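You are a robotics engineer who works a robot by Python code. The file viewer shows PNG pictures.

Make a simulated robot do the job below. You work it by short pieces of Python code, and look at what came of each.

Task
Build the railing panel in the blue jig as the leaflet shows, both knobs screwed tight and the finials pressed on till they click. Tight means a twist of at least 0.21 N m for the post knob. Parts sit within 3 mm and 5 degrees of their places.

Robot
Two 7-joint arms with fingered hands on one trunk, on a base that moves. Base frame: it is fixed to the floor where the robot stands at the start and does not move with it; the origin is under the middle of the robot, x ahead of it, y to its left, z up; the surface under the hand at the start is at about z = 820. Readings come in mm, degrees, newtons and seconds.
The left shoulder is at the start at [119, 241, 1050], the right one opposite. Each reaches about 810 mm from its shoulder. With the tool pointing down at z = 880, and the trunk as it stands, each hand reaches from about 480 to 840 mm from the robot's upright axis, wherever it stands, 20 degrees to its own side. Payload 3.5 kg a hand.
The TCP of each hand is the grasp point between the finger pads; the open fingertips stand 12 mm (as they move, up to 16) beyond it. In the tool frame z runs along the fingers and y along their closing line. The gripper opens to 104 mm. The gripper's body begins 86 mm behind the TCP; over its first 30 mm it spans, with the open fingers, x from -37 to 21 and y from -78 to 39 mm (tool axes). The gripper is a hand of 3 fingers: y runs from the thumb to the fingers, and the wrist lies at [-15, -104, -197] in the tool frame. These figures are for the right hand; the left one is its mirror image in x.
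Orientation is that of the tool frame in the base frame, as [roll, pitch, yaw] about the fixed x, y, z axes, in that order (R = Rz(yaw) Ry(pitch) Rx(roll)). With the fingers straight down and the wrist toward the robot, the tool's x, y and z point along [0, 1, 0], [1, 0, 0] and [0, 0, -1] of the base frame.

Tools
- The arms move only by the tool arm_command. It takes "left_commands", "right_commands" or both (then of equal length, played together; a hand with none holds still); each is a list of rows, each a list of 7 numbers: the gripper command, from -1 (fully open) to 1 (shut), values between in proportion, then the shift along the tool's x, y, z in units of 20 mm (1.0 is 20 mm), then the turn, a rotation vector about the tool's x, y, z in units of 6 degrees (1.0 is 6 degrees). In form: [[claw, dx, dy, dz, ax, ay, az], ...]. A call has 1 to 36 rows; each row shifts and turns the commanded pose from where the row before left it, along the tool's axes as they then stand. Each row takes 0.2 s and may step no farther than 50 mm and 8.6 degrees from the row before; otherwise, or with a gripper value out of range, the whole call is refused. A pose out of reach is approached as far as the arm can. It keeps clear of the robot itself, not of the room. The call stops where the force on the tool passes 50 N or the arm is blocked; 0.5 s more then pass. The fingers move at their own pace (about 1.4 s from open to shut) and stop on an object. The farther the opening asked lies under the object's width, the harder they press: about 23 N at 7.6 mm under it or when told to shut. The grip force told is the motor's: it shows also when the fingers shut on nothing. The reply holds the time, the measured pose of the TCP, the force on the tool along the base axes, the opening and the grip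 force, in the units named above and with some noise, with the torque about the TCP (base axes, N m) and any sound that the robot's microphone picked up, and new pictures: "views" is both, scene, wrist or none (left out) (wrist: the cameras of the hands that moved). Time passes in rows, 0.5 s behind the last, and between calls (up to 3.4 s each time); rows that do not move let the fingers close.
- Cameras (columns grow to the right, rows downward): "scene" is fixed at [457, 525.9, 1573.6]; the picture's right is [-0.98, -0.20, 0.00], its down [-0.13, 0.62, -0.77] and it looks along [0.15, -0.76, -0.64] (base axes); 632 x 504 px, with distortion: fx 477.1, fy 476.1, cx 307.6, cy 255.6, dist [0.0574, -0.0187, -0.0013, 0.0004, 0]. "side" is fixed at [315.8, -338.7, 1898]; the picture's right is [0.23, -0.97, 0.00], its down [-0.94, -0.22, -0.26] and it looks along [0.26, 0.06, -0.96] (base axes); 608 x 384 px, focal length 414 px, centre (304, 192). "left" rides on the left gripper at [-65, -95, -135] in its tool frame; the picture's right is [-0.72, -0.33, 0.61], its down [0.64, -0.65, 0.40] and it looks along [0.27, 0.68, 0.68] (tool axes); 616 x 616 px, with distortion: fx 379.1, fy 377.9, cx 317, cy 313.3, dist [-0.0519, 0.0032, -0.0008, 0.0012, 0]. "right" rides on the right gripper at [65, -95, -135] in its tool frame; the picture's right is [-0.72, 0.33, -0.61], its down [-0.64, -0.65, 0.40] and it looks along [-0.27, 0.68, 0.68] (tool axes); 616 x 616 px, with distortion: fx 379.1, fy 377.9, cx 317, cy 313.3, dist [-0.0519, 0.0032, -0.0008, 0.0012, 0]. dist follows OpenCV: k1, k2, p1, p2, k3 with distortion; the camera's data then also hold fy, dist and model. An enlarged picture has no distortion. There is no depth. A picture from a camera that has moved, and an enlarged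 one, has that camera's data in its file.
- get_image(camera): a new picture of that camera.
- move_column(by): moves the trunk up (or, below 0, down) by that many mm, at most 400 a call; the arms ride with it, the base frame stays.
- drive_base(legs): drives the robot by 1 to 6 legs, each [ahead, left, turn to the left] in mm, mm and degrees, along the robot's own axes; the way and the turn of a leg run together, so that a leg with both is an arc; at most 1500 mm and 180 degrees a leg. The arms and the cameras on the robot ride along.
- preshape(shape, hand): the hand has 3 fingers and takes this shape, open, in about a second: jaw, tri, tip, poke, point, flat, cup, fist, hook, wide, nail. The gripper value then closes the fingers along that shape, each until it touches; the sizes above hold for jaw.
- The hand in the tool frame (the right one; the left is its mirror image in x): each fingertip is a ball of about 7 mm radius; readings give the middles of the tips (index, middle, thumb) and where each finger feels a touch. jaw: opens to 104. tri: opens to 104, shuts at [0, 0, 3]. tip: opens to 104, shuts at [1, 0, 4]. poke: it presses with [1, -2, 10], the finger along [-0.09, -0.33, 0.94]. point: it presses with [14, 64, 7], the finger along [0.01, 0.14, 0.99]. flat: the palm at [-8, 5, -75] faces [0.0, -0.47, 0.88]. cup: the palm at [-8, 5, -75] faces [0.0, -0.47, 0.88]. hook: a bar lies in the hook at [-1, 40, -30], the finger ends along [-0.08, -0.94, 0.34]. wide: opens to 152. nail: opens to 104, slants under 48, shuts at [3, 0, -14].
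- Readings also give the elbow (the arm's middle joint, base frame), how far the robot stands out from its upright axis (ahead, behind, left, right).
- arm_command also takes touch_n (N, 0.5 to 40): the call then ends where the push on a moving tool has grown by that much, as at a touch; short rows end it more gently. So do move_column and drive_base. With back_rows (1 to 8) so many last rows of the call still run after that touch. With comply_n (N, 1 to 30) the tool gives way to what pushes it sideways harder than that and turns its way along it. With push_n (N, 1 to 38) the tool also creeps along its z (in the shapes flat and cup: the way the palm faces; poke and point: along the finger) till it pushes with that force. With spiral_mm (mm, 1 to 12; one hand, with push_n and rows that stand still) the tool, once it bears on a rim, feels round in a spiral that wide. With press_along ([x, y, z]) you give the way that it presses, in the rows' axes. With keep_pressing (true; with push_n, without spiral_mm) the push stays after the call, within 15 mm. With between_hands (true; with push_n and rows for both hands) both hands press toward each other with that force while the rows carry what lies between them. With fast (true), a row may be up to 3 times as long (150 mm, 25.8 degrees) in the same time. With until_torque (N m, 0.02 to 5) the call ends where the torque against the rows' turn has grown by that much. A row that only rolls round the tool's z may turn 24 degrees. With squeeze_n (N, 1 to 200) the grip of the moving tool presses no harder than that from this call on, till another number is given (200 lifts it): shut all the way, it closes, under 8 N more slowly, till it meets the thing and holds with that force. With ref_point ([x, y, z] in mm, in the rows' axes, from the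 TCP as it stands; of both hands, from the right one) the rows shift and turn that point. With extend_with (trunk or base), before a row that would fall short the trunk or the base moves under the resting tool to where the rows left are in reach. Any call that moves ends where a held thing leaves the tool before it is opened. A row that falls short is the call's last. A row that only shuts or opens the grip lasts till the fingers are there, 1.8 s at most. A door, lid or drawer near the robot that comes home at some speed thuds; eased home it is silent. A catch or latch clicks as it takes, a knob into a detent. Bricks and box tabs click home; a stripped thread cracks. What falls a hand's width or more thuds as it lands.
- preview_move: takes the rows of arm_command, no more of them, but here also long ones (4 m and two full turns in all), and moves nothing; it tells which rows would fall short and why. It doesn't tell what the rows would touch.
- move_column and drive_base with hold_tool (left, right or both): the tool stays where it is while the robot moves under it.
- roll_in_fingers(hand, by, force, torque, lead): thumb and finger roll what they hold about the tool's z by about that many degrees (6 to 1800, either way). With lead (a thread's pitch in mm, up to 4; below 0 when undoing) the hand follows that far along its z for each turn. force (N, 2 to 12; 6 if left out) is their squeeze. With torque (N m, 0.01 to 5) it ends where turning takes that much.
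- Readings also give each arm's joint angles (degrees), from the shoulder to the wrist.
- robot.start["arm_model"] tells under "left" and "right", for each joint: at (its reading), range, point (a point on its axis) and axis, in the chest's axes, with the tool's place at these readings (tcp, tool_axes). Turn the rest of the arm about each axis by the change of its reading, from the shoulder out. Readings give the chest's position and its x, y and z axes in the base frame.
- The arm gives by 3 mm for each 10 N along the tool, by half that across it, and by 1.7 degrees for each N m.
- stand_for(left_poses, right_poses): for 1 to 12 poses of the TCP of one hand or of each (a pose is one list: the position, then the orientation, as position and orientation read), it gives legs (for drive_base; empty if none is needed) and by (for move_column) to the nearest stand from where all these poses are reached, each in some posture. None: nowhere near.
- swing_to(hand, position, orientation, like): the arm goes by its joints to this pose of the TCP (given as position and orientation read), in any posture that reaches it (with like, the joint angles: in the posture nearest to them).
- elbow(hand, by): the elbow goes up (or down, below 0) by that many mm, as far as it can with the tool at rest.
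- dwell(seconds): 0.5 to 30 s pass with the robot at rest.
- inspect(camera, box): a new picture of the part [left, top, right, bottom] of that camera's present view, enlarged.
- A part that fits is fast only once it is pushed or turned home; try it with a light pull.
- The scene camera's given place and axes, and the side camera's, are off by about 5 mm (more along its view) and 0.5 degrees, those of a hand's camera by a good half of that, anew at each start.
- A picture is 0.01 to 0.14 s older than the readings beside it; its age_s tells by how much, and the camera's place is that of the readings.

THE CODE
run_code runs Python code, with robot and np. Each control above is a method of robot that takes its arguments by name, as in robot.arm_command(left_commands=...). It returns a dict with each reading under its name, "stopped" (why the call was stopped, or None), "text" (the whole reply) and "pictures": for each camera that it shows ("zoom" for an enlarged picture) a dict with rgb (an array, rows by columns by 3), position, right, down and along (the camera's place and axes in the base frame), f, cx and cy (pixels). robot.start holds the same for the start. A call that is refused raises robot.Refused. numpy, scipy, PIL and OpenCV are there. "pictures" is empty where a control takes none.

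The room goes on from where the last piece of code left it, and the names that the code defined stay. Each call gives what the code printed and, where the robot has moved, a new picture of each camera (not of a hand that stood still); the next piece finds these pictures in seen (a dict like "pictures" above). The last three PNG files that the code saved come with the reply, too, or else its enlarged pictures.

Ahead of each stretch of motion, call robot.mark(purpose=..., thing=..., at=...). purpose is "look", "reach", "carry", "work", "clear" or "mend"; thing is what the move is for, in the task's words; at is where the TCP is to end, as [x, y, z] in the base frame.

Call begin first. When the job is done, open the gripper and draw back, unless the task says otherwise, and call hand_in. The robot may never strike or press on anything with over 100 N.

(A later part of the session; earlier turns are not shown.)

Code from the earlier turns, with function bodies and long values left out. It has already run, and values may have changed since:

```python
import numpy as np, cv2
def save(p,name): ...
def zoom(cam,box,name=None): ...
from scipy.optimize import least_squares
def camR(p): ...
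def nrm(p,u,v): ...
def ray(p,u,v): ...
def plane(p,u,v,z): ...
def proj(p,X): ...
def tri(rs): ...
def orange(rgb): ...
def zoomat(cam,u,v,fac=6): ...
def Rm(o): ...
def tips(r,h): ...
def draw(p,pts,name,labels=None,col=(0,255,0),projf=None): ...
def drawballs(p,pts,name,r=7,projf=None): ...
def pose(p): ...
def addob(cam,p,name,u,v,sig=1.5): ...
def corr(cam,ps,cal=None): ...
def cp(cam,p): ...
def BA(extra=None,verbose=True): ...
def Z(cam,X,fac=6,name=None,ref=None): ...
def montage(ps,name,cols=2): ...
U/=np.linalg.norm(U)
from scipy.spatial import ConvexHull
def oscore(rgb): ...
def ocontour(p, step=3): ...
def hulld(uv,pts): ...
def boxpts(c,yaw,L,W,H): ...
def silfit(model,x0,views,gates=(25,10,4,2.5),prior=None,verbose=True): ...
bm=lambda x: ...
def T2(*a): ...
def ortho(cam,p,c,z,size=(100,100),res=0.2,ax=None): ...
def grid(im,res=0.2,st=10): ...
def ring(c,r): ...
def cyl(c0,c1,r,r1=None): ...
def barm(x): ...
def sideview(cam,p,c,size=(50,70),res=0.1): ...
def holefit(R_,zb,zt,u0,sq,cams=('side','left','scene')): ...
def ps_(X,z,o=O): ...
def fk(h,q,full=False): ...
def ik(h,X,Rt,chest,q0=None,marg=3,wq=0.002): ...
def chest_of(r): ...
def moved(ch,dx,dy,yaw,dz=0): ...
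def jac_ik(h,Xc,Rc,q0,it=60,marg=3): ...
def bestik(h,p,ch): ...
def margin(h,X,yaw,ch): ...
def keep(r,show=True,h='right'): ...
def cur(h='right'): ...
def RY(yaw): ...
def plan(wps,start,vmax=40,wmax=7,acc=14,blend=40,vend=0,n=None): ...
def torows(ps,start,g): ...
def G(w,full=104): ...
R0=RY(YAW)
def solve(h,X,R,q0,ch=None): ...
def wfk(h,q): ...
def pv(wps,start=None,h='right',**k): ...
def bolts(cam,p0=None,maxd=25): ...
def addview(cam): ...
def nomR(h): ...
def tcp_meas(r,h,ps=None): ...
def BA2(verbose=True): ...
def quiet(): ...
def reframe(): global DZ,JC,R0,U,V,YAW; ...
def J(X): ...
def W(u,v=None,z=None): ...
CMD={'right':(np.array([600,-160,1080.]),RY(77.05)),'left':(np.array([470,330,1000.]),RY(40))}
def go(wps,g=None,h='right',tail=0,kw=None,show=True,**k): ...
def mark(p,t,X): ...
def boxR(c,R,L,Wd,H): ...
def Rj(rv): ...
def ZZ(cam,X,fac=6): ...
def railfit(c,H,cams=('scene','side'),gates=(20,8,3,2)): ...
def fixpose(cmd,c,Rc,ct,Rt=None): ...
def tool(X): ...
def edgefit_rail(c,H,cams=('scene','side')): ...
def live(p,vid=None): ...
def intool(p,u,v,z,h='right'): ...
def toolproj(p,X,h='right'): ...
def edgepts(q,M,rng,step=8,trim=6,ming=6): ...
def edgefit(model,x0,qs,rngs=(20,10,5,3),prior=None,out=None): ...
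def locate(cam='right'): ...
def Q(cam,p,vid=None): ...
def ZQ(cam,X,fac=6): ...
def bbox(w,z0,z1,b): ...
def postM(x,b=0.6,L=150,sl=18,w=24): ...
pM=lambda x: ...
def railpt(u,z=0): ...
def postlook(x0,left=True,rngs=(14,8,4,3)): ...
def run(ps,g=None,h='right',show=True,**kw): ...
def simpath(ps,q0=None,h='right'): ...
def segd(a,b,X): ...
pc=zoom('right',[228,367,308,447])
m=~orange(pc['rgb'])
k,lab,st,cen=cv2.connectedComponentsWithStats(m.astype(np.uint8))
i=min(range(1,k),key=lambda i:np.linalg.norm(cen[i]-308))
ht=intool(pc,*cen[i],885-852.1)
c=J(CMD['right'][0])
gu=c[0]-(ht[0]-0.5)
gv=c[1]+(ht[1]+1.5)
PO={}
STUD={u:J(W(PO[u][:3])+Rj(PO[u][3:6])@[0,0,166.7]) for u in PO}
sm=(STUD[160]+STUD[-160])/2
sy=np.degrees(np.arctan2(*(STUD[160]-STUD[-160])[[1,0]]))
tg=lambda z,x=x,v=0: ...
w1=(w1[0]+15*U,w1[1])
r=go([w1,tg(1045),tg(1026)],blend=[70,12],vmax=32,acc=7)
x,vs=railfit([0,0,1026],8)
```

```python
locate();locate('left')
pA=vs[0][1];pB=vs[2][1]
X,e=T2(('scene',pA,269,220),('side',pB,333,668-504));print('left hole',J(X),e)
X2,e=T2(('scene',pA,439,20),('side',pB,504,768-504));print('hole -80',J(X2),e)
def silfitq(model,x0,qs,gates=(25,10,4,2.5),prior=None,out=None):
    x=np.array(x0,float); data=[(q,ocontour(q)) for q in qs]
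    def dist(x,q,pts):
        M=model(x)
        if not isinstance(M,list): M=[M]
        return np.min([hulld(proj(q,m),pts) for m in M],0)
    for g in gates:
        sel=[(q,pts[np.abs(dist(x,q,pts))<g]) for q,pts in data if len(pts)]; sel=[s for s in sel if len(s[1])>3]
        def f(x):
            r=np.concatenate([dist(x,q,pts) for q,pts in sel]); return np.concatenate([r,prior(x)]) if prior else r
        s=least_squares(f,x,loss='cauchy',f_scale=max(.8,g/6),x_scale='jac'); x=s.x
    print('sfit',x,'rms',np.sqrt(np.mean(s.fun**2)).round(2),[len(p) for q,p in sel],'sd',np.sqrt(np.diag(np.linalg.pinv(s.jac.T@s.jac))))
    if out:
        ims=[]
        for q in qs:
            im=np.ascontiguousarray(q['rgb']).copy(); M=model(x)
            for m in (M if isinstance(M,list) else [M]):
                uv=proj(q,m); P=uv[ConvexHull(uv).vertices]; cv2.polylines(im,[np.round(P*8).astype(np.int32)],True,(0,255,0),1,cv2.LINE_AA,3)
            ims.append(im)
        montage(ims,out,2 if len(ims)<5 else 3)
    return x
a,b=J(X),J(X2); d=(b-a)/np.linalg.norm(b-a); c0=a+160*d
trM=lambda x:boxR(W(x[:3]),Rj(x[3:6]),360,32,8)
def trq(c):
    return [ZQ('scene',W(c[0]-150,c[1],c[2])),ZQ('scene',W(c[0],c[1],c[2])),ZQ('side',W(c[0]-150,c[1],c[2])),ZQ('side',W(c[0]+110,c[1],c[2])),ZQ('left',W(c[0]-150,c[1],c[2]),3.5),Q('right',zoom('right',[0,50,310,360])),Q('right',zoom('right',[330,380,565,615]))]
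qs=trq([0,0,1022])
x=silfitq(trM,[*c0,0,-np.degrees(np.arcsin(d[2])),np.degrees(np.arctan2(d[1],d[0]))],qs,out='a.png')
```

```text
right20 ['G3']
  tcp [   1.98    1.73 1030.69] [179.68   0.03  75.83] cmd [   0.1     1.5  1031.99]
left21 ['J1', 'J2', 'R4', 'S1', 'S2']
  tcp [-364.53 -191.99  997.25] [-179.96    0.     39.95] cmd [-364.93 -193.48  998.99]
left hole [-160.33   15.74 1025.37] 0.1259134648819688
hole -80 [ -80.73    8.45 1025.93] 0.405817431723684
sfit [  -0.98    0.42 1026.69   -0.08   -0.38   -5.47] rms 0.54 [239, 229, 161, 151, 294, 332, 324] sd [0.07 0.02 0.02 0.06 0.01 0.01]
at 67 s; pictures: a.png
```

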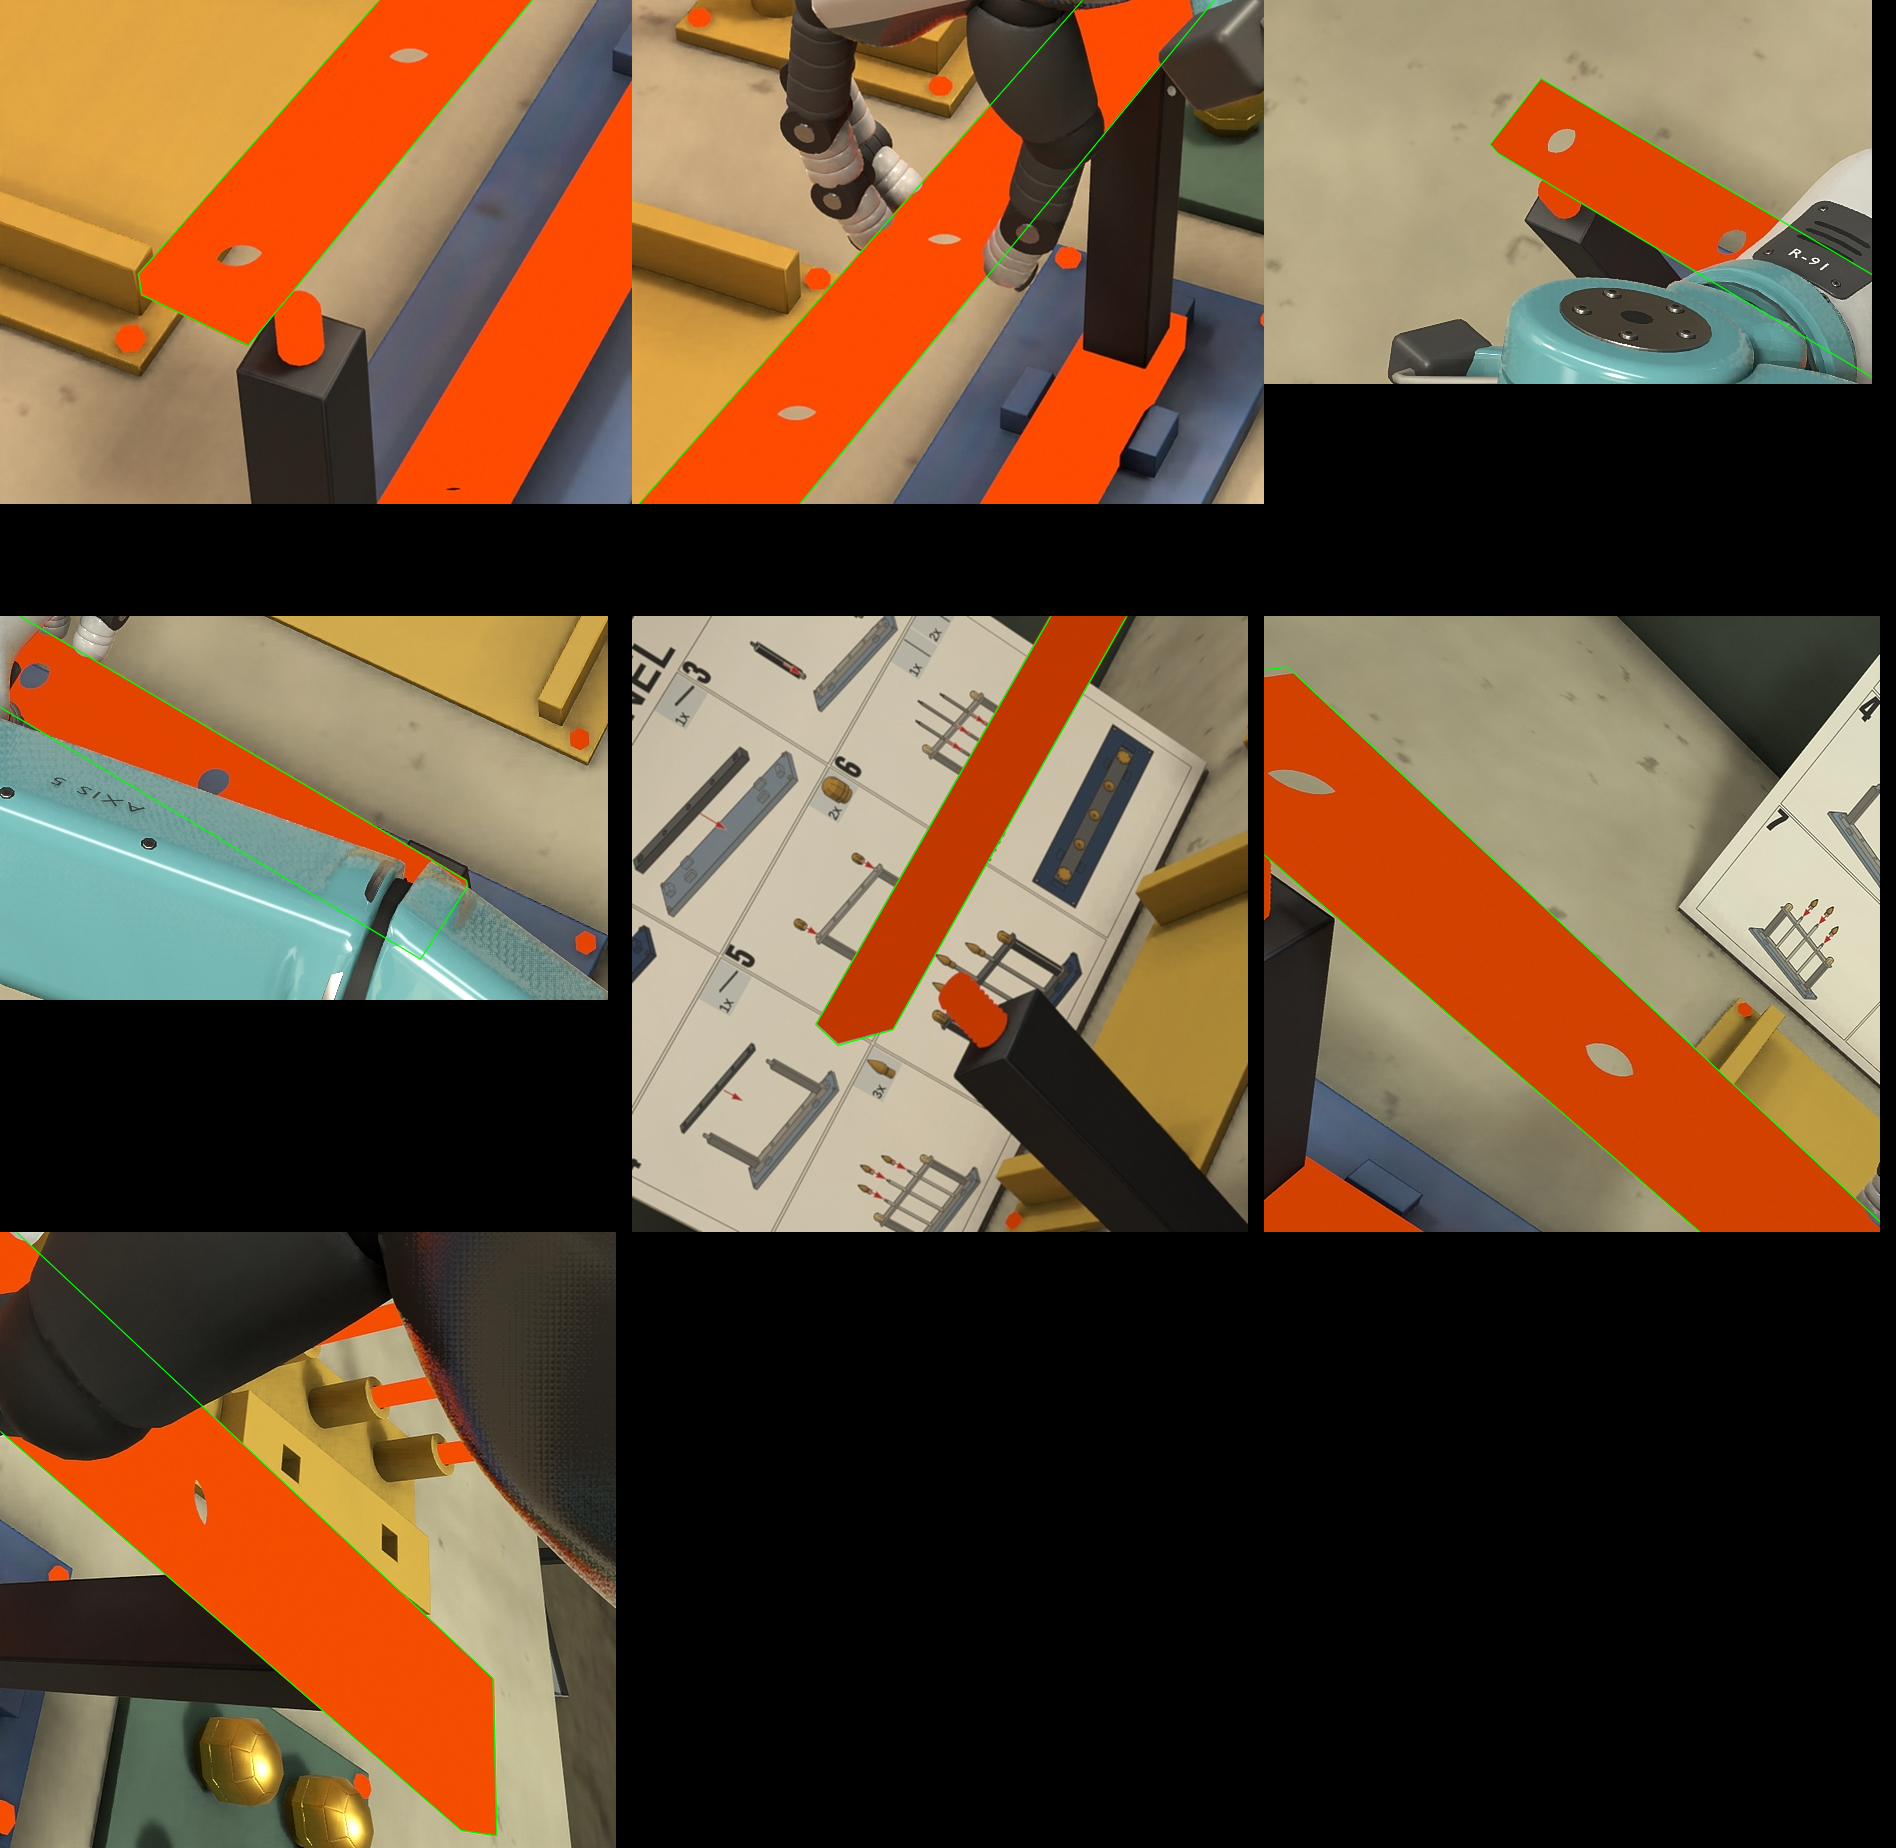

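```python
tg=lambda z,x: fixpose(CMD['right'],W(x[:3]),Rj(x[3:6]),W(sm[0],sm[1],z),Rj([0,0,sy]))
t=tg(1022,x); mark('carry','top rail',t[0])
r=go([t],wmax=1.3,vmax=8,acc=2.5,tail=1)
locate();locate('left')
qs=trq([0,0,1022]); x=silfitq(trM,[0,0,1022,0,0,0],qs,gates=(40,20,10,4,2.5),out='a.png')
```

```text
t 68.9 stop: None | J [   0.05    2.46 1026.29] ori [179.5, 0.1, 81.0] F [-1.2, -0.3, -6.9] T [0.03, -0.04, 0.03] w 23.1 18.1
    right_touch: [[6.0, 12.7, 3.4], [-11.4, 14.4, 4.7], [-0.9, -19.3, 3.2]]
    right joints allow a turn about the tool's z of: [100.0, -160.0]
    rows 8 cmd [   0.77    1.28 1027.29] q [135.7, 24.9, -89.3, 108.0, 81.8, -95.1, 90.2] tips [[6.5, 18.5, 3.4], [-10.0, 17.8, 3.1], [-1.0, -22.2, 2.7]]
right22 []
  tcp [   1.76    1.9  1025.6 ] [179.43   0.15  81.08] cmd [   0.77    1.28 1027.29]
left23 ['J1', 'J2', 'R4', 'S1', 'S2']
  tcp [-364.58 -191.97  997.11] [-179.96   -0.01   39.95] cmd [-364.93 -193.48  998.99]
sfit [   0.94    0.17 1021.16    0.95   -1.18    4.29] rms 1.0 [286, 227, 174, 287, 277, 100, 277] sd [0.07 0.02 0.03 0.09 0.01 0.01]
at 69 s; pictures: scene, right, side, a.png
```

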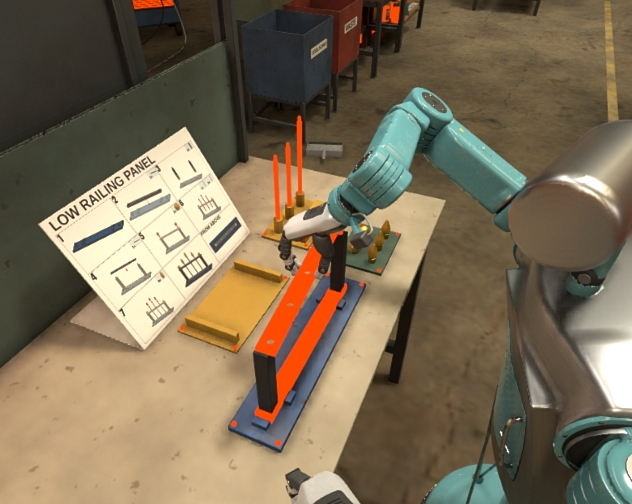

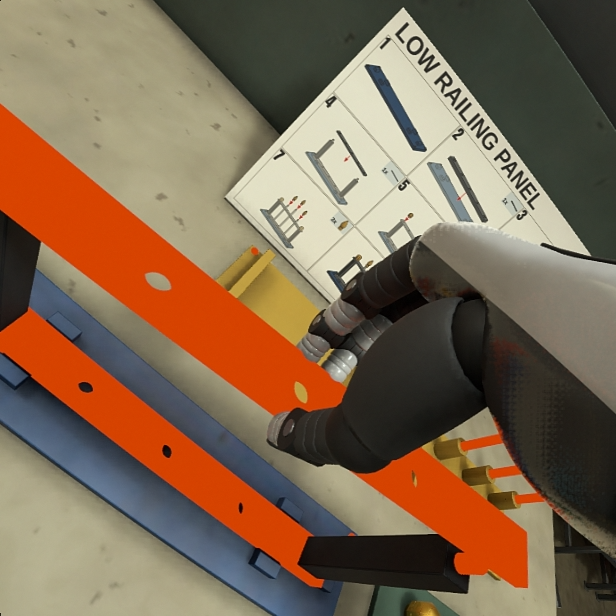

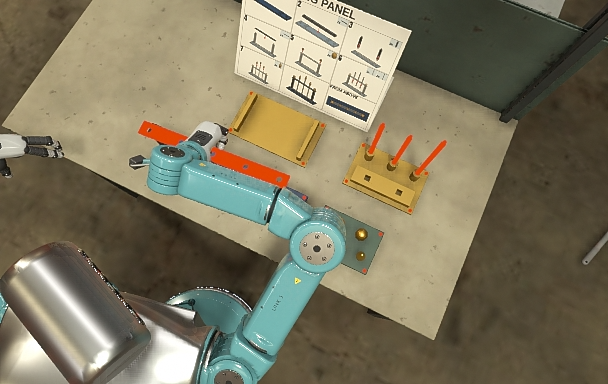

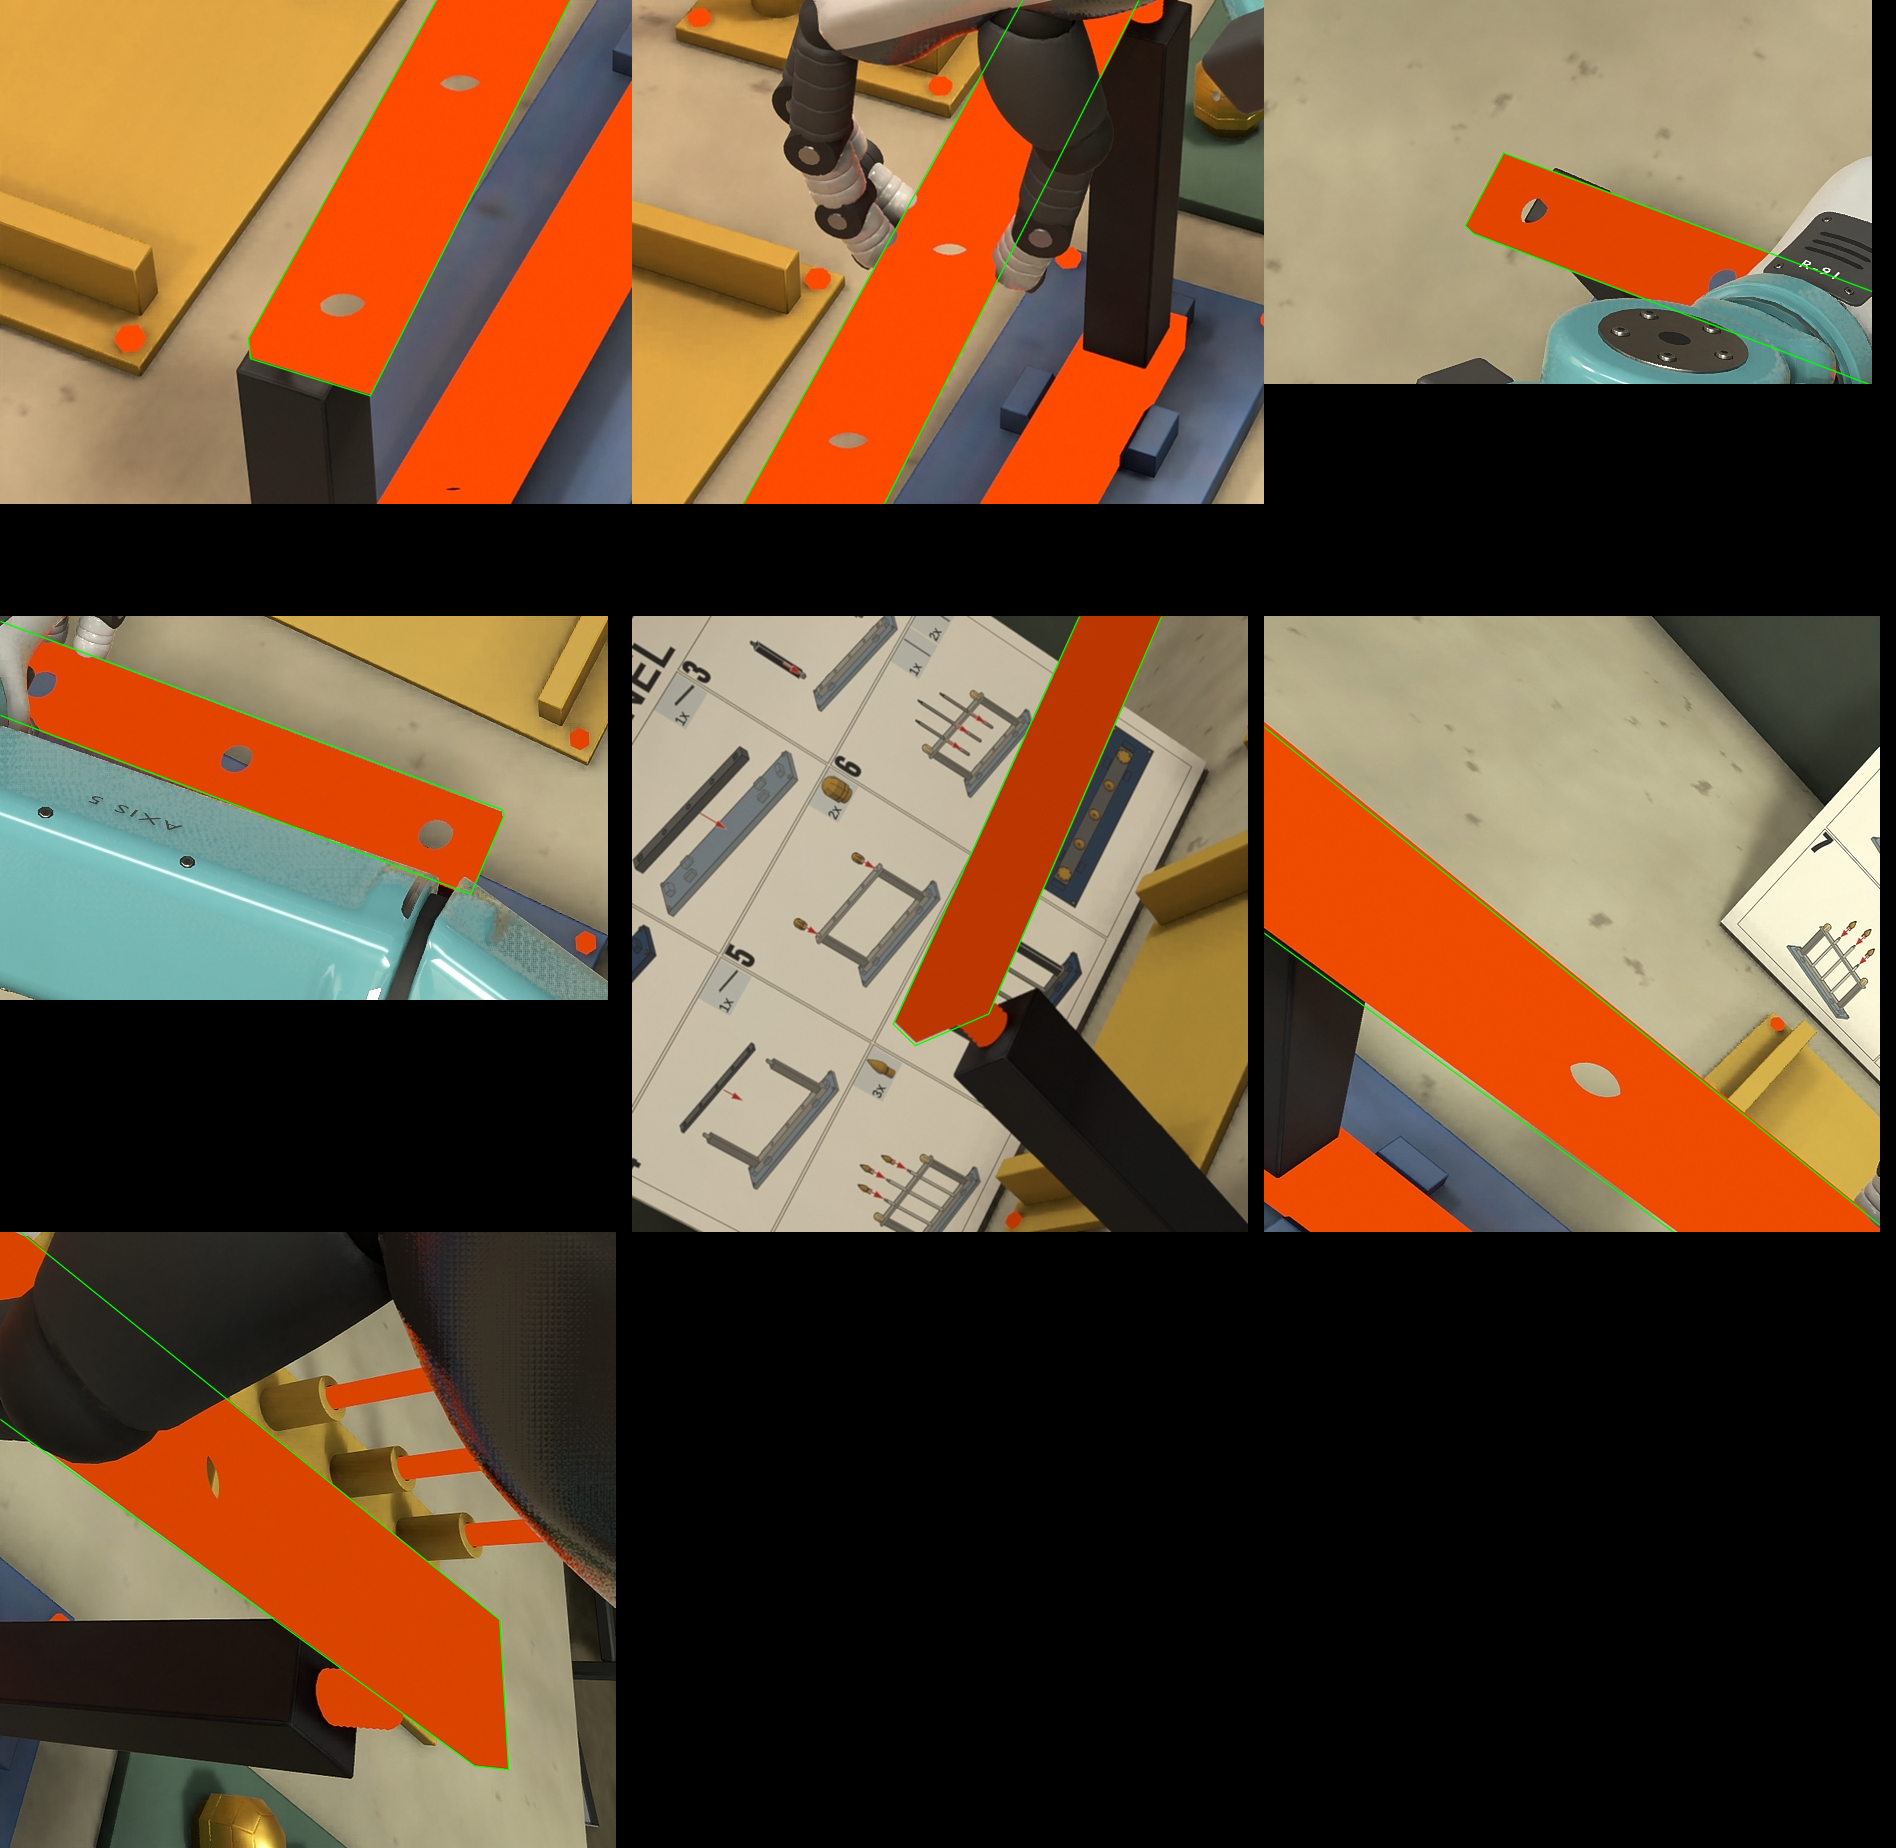

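```python
def trlook(x0,gates=(40,20,10,4,2.5),out=None):
    c=[0,0,x0[2]]
    qs=[ZQ('scene',W(c[0]-150,c[1],c[2])),ZQ('scene',W(c[0],c[1],c[2])),ZQ('side',W(c[0]-150,c[1],c[2])),ZQ('side',W(c[0]+110,c[1],c[2]))]
    return silfitq(trM,x0,qs,gates=gates,out=out)
for i in range(5):
    r=keep(robot.dwell(seconds=0.5),False); print(r['time_s'],r['right_fingertips'],r['right_mean force'],r['right_torque'])
    x=trlook(x,gates=(70,40,20,10,4,2.5))
quiet()
```

```text
69.4 [[6.5, 18.5, 3.4], [-10.0, 17.8, 3.1], [-1.0, -22.2, 2.7]] [-0.1, -0.12, -6.83] [-0.02, -0.06, 0.01]
sfit [   1.44   -0.45 1022.19    0.18   -1.18    4.57] rms 0.38 [281, 231, 178, 311] sd [0.05 0.06 0.2  0.37 0.08 0.02]
69.9 [[6.5, 18.5, 3.4], [-10.0, 17.8, 3.1], [-1.0, -22.2, 2.7]] [-0.02, -0.11, -7.01] [0.0, -0.02, 0.0]
sfit [   1.33   -0.45 1022.03    0.19   -1.27    4.62] rms 0.38 [286, 226, 178, 314] sd [0.05 0.06 0.2  0.37 0.08 0.02]
70.4 [[6.5, 18.5, 3.4], [-10.0, 17.8, 3.1], [-1.0, -22.2, 2.7]] [-0.11, 0.26, -6.3] [-0.01, -0.04, -0.02]
sfit [   1.3    -0.48 1022.      0.24   -1.32    4.62] rms 0.4 [286, 233, 177, 314] sd [0.05 0.06 0.2  0.37 0.08 0.02]
71.0 [[6.5, 18.5, 3.4], [-10.0, 17.8, 3.1], [0.1, -23.2, 4.0]] [-0.16, 0.03, -6.5] [0.04, -0.04, 0.0]
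sfit [   1.2    -0.5  1021.94    0.42   -1.19    4.46] rms 0.38 [285, 229, 178, 301] sd [0.05 0.06 0.2  0.36 0.08 0.02]
71.5 [[6.5, 18.5, 3.4], [-10.0, 17.8, 3.1], [0.1, -23.2, 4.0]] [-0.18, 0.31, -6.99] [0.03, -0.01, 0.01]
sfit [   0.98   -0.55 1021.96    0.48   -1.45    3.55] rms 0.4 [285, 230, 182, 256] sd [0.05 0.06 0.19 0.36 0.07 0.02]
at 71 s; pictures: scene, side, q.png
```

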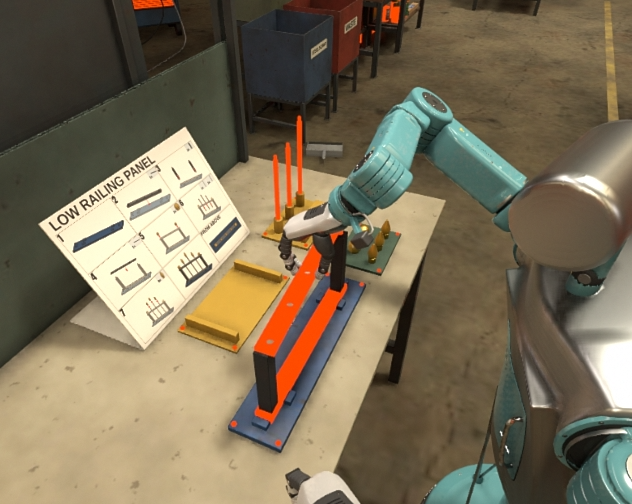

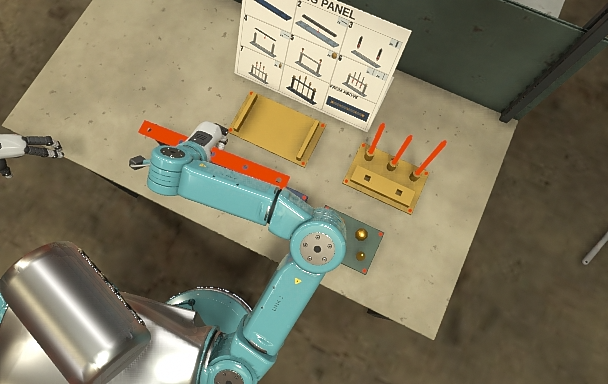

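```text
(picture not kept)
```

```python
t=fixpose(CMD['right'],W(x[:3]),Rj([0,0,x[5]]),W(sm[0],sm[1],x[2]-1.5),Rj([0,0,sy]))
mark('carry','top rail',t[0])
r=go([t],n=6,wmax=1,vmax=8,acc=2.5,tail=1)
x=trlook([0,0,1020.5,0,-1.4,0],gates=(70,40,20,10,4,2.5),out='a.png')
```

```text
t 72.9 stop: None | J [  -0.51    2.63 1025.09] ori [179.5, 0.1, 77.8] F [-0.1, 0.8, -5.9] T [-0.02, -0.04, -0.02] w 22.7 18.0
    right_touch: [[5.4, 12.8, 3.8], [-10.9, 13.2, 4.0], [0.2, -19.2, 2.8]]
    right joints allow a turn about the tool's z of: [100.0, -160.0]
    rows 7 cmd [  -0.36    1.95 1025.79] q [135.8, 23.5, -89.9, 106.9, 81.9, -96.7, 93.2] tips [[6.5, 18.5, 3.4], [-10.0, 17.8, 3.1], [0.1, -23.2, 4.0]]
sfit [   0.09    0.72 1020.69    0.34   -1.65    0.19] rms 0.34 [275, 232, 175, 185] sd [0.05 0.05 0.15 0.28 0.06 0.02]
at 73 s; pictures: scene, right, side, a.png
```

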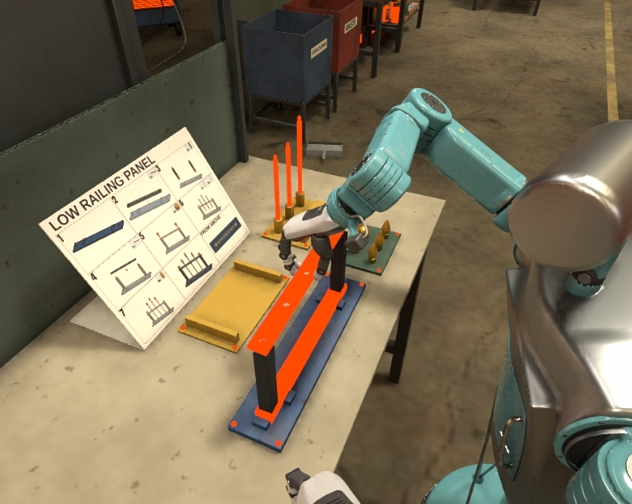

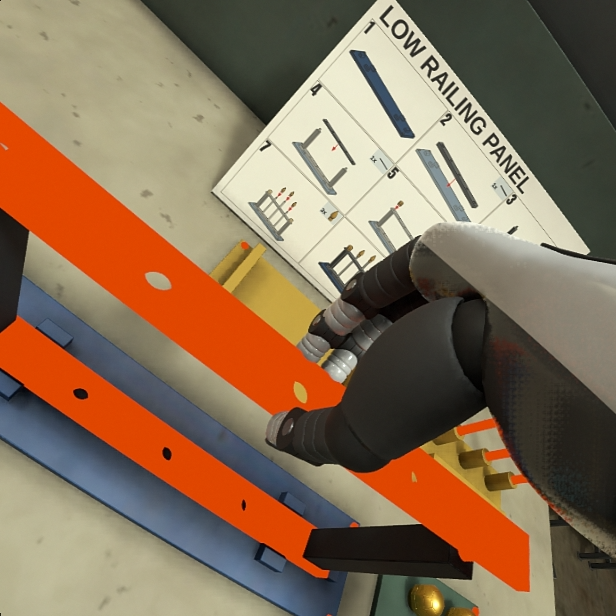

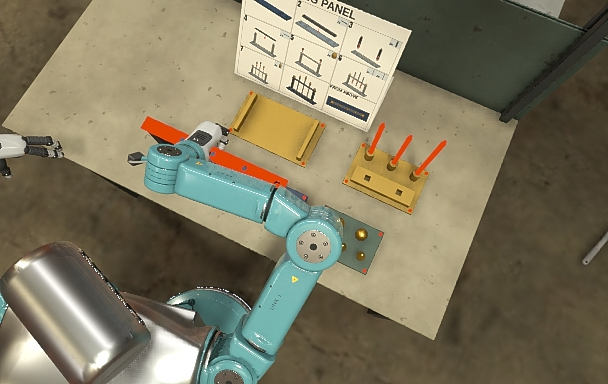

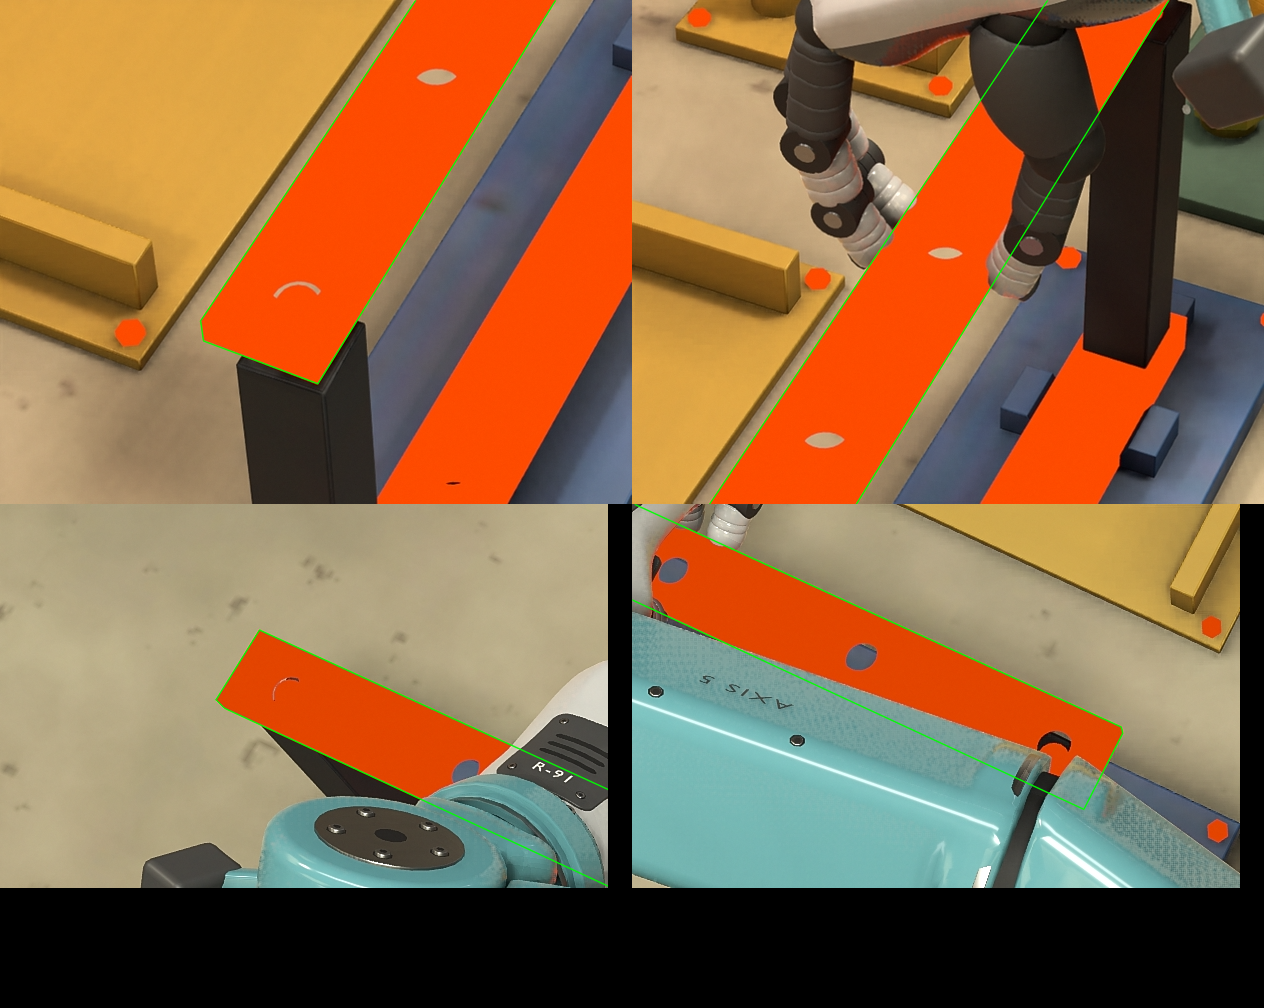

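```python
f=lambda z,p: fixpose(CMD['right'],W(x[:3]),Rj([0,p,x[5]]),W(sm[0],sm[1],z),Rj([0,0,sy]))
a=f(1017.5,-0.3); b=f(1011,-1.3); c_=f(999.2,-1.5)
mark('carry','top rail',c_[0])
r=go([a,b,c_],blend=1,vmax=2.5,wmax=0.5,acc=2,kw=dict(touch_n=7))
x=trlook([0,0,1001.5,0,0,0],gates=(60,30,20,10,4,2.5),out='a.png')
```

```text
t 74.3 stop: stopped in row 5 (right hand): the force on the tool changed by as much as was asked; the commanded pose now lies on the row's line, as far along as the tool got | J [  -0.3     2.17 1021.49] ori [179.5, -0.6, 77.2] F [-0.2, -0.4, -3.5] T [-0.02, -0.02, -0.03] w 23.6 18.3
    right_touch: [[6.6, 13.6, 3.8], [-11.1, 13.2, 3.8], [-0.2, -18.7, 2.8]]
    right joints allow a turn about the tool's z of: [100.0, -170.0]
    stopped in row 5 (right hand): the force on the tool changed by as much as was asked; the commanded pose now lies on the row's line, as far along as the tool got
    rows 10 cmd [  -0.3     2.17 1021.49] q [135.3, 23.7, -89.7, 107.5, 81.6, -96.6, 94.4] tips [[5.8, 16.8, 4.4], [-10.0, 17.8, 3.1], [-1.3, -22.5, 2.6]]
sfit [  -0.65   -0.35 1018.07   -0.36   -0.16    1.05] rms 0.33 [245, 245, 183, 187] sd [0.05 0.06 0.17 0.27 0.06 0.02]
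at 74 s; pictures: scene, right, side, a.png
```

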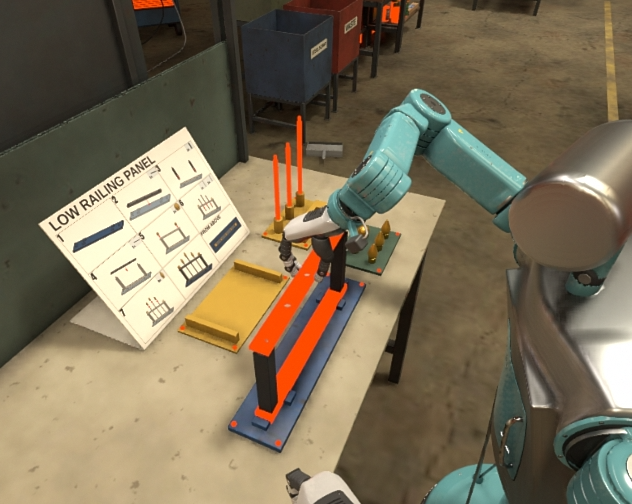

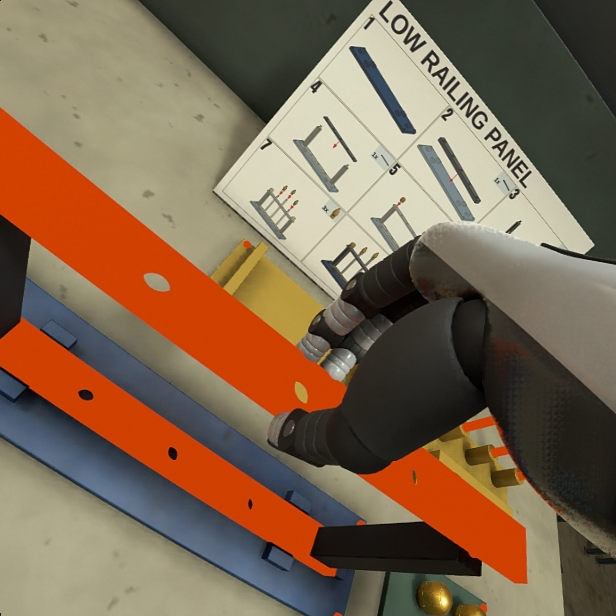

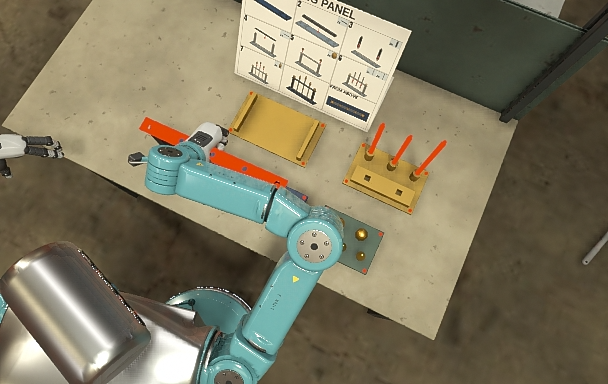

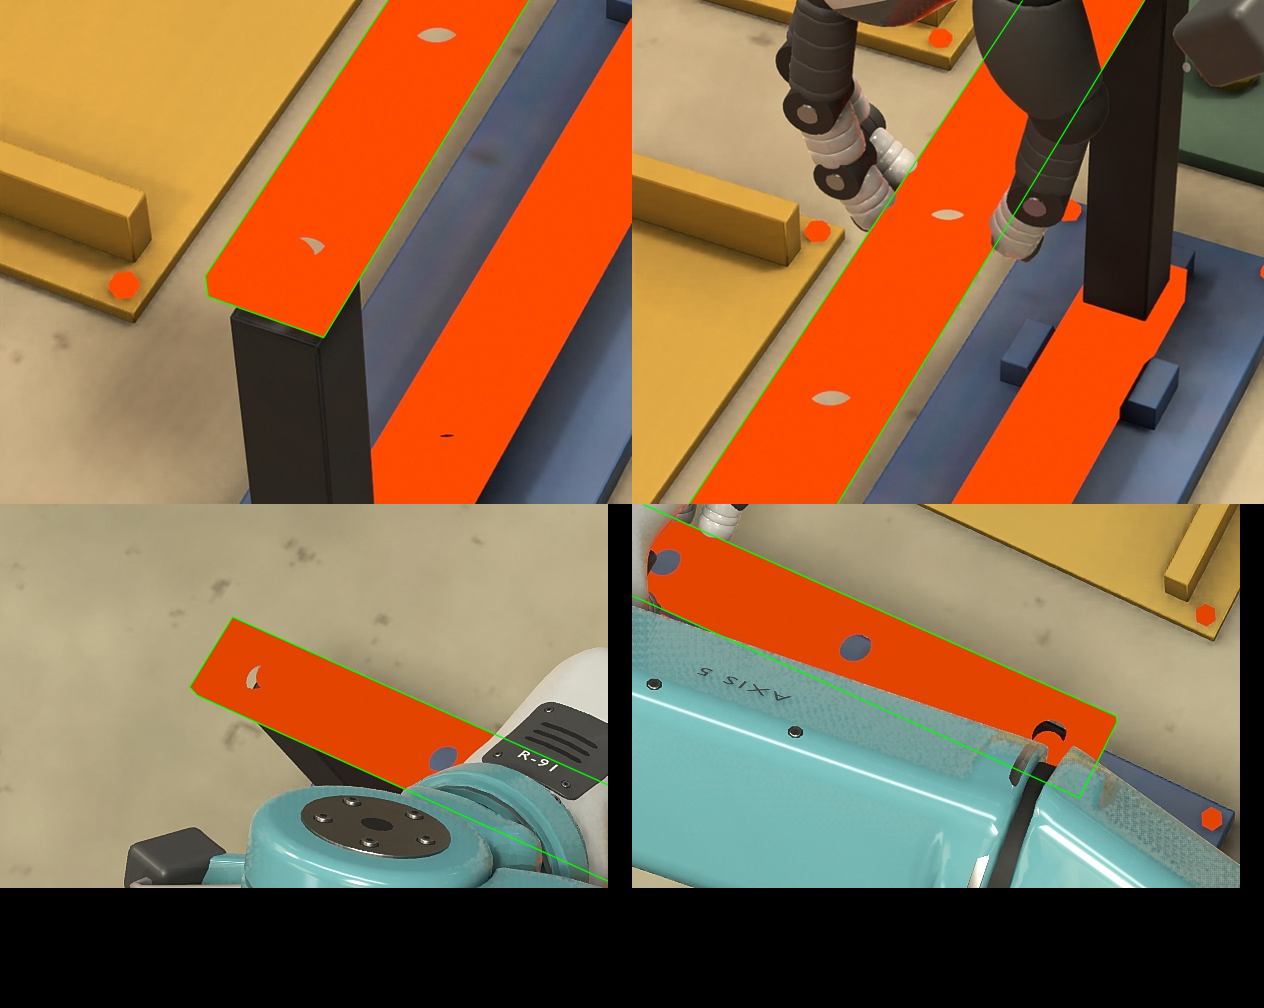

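```python
base=CMD['right']; xc=x.copy()
f=lambda dz,p: fixpose(base,W(xc[:3]),Rj([0,0,xc[5]]),W(sm[0],sm[1],xc[2]+dz),Rj([0,p,sy]))
a=f(3.0,-0.6); b=f(2.6,-1.7)
mark('mend','top rail',b[0])
ps=plan([a],base,n=2)+plan([b],a,n=2)
r=run(ps)
x=trlook([0,0,1020,0,-1.6,0],gates=(60,30,20,10,4,2.5),out='a.png')
def ends(x): 
    R=Rj(x[3:6]); return [J(W(x[:3])+R@[s*160,0,-4]) for s in(-1,1)]
print(ends(x))
```

```text
t 75.6 stop: None | J [  -0.11    3.14 1023.39] ori [179.9, 0.5, 76.2] F [0.5, 0.5, -7.0] T [0.01, -0.02, -0.03] w 23.1 18.3
    right_touch: [[6.2, 13.5, 4.0], [-11.4, 13.1, 3.9], [-0.8, -19.2, 3.0]]
    right joints allow a turn about the tool's z of: [100.0, -160.0]
    rows 4 cmd [   0.04    2.62 1024.1 ] q [135.7, 22.6, -90.0, 106.1, 82.2, -97.9, 94.3] tips [[5.8, 16.8, 4.4], [-10.0, 17.8, 3.1], [-0.8, -24.0, 3.1]]
sfit [  -0.58    0.56 1019.36   -0.13   -1.02   -0.14] rms 0.33 [275, 233, 172, 170] sd [0.05 0.05 0.15 0.26 0.05 0.02]
[array([-160.48,    0.95, 1012.52]), array([ 159.46,    0.15, 1018.21])]
at 76 s; pictures: scene, side, a.png
```

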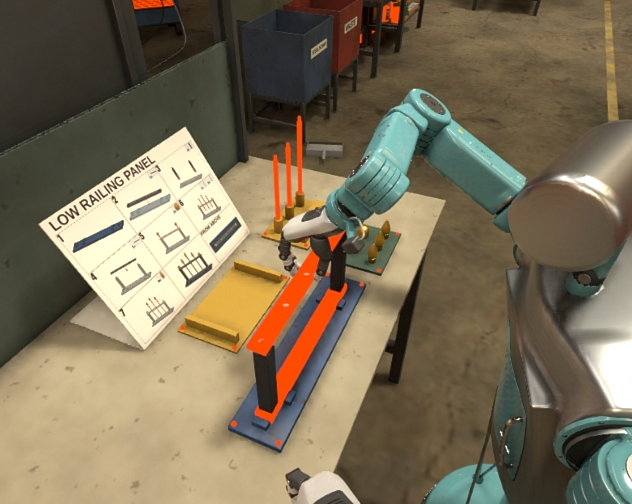

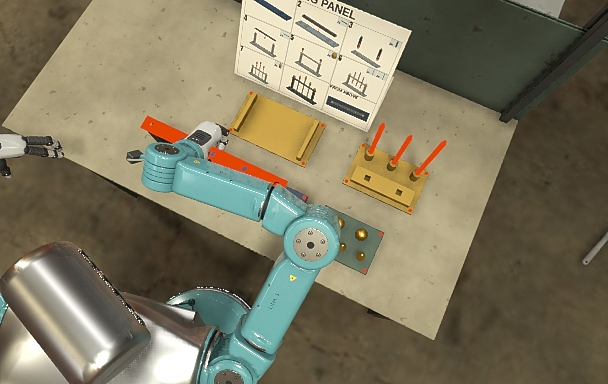

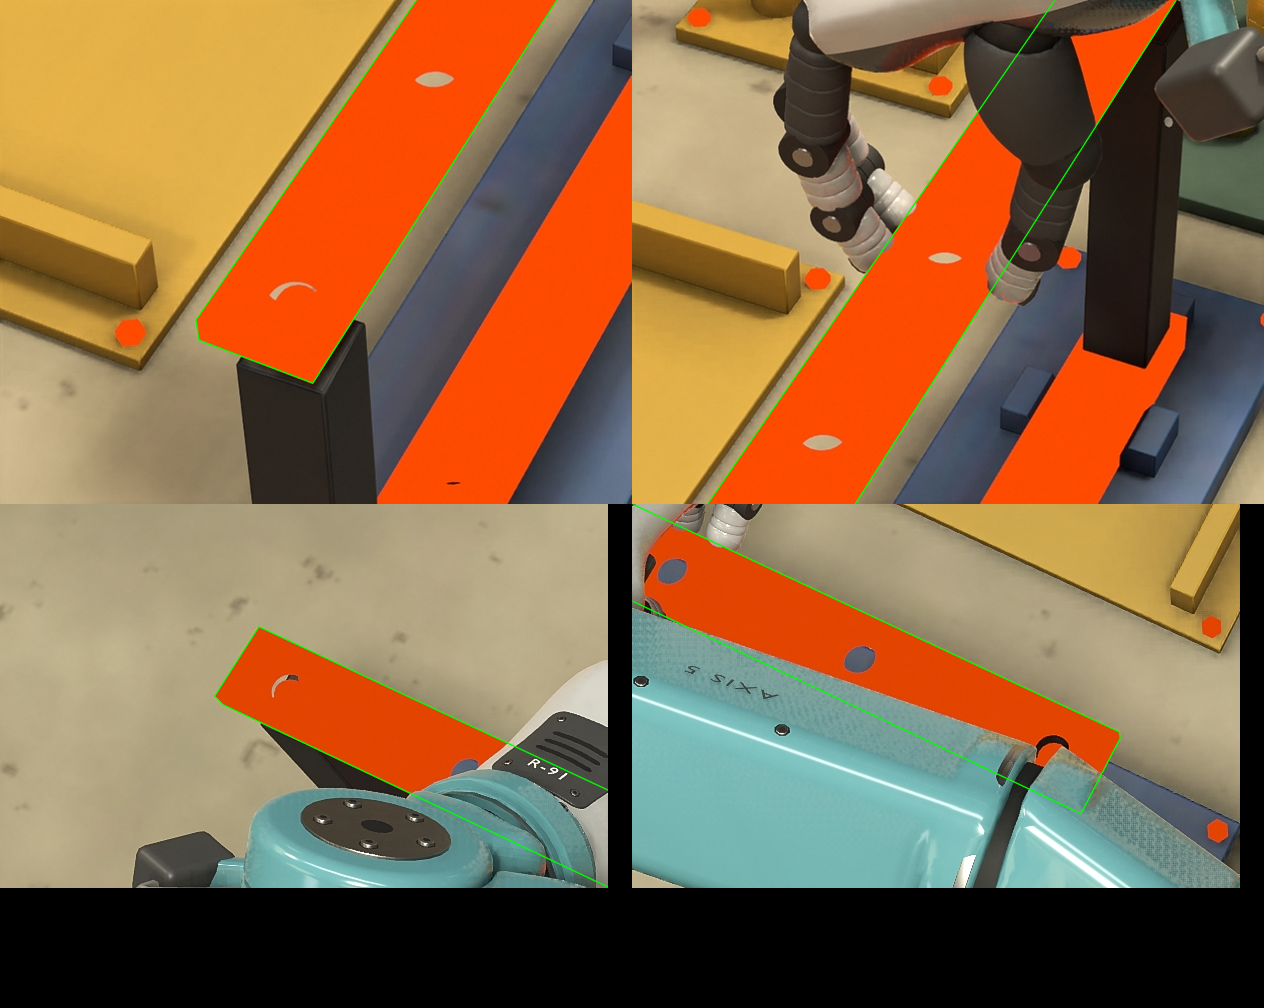

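```python
base=CMD['right']; xc=x.copy()
f=lambda z,p: fixpose(base,W(xc[:3]),Rj([0,0,0]),W(sm[0],sm[1]+0.1,z),Rj([0,p,0]))
mark('carry','top rail',f(999,1.2)[0])
r=go([f(1017,0),f(1009,0),f(998.8,1.2)],blend=1,vmax=3,wmax=0.5,acc=3,kw=dict(touch_n=8))
x=trlook([0,0,1001.5,0,0,0],gates=(60,30,20,10,4,2.5),out='a.png'); print(ends(x))
```

```text
t 77.8 stop: None | J [  -0.24    1.46 1005.29] ori [179.8, -0.7, 76.2] F [-0.6, -1.5, -3.5] T [-0.02, 0.0, 0.01] w 23.6 18.3
    right_touch: [[7.2, 13.1, 3.5], [-11.2, 14.2, 4.0], [-0.1, -19.0, 2.6]]
    right joints allow a turn about the tool's z of: [110.0, -170.0]
    rows 8 cmd [   0.47    2.28 1003.52] q [133.6, 23.7, -90.6, 109.0, 80.1, -96.5, 96.9] tips [[7.2, 17.4, 3.4], [-10.0, 17.8, 3.1], [-0.6, -23.4, 2.5]]
sfit [  -0.62   -0.57 1000.67    0.46   -0.01   -0.05] rms 0.32 [270, 230, 180, 162] sd [0.05 0.05 0.15 0.25 0.06 0.02]
[array([-160.62,   -0.4 ,  996.65]), array([159.38,  -0.68, 996.69])]
at 78 s; pictures: scene, right, side, a.png
```

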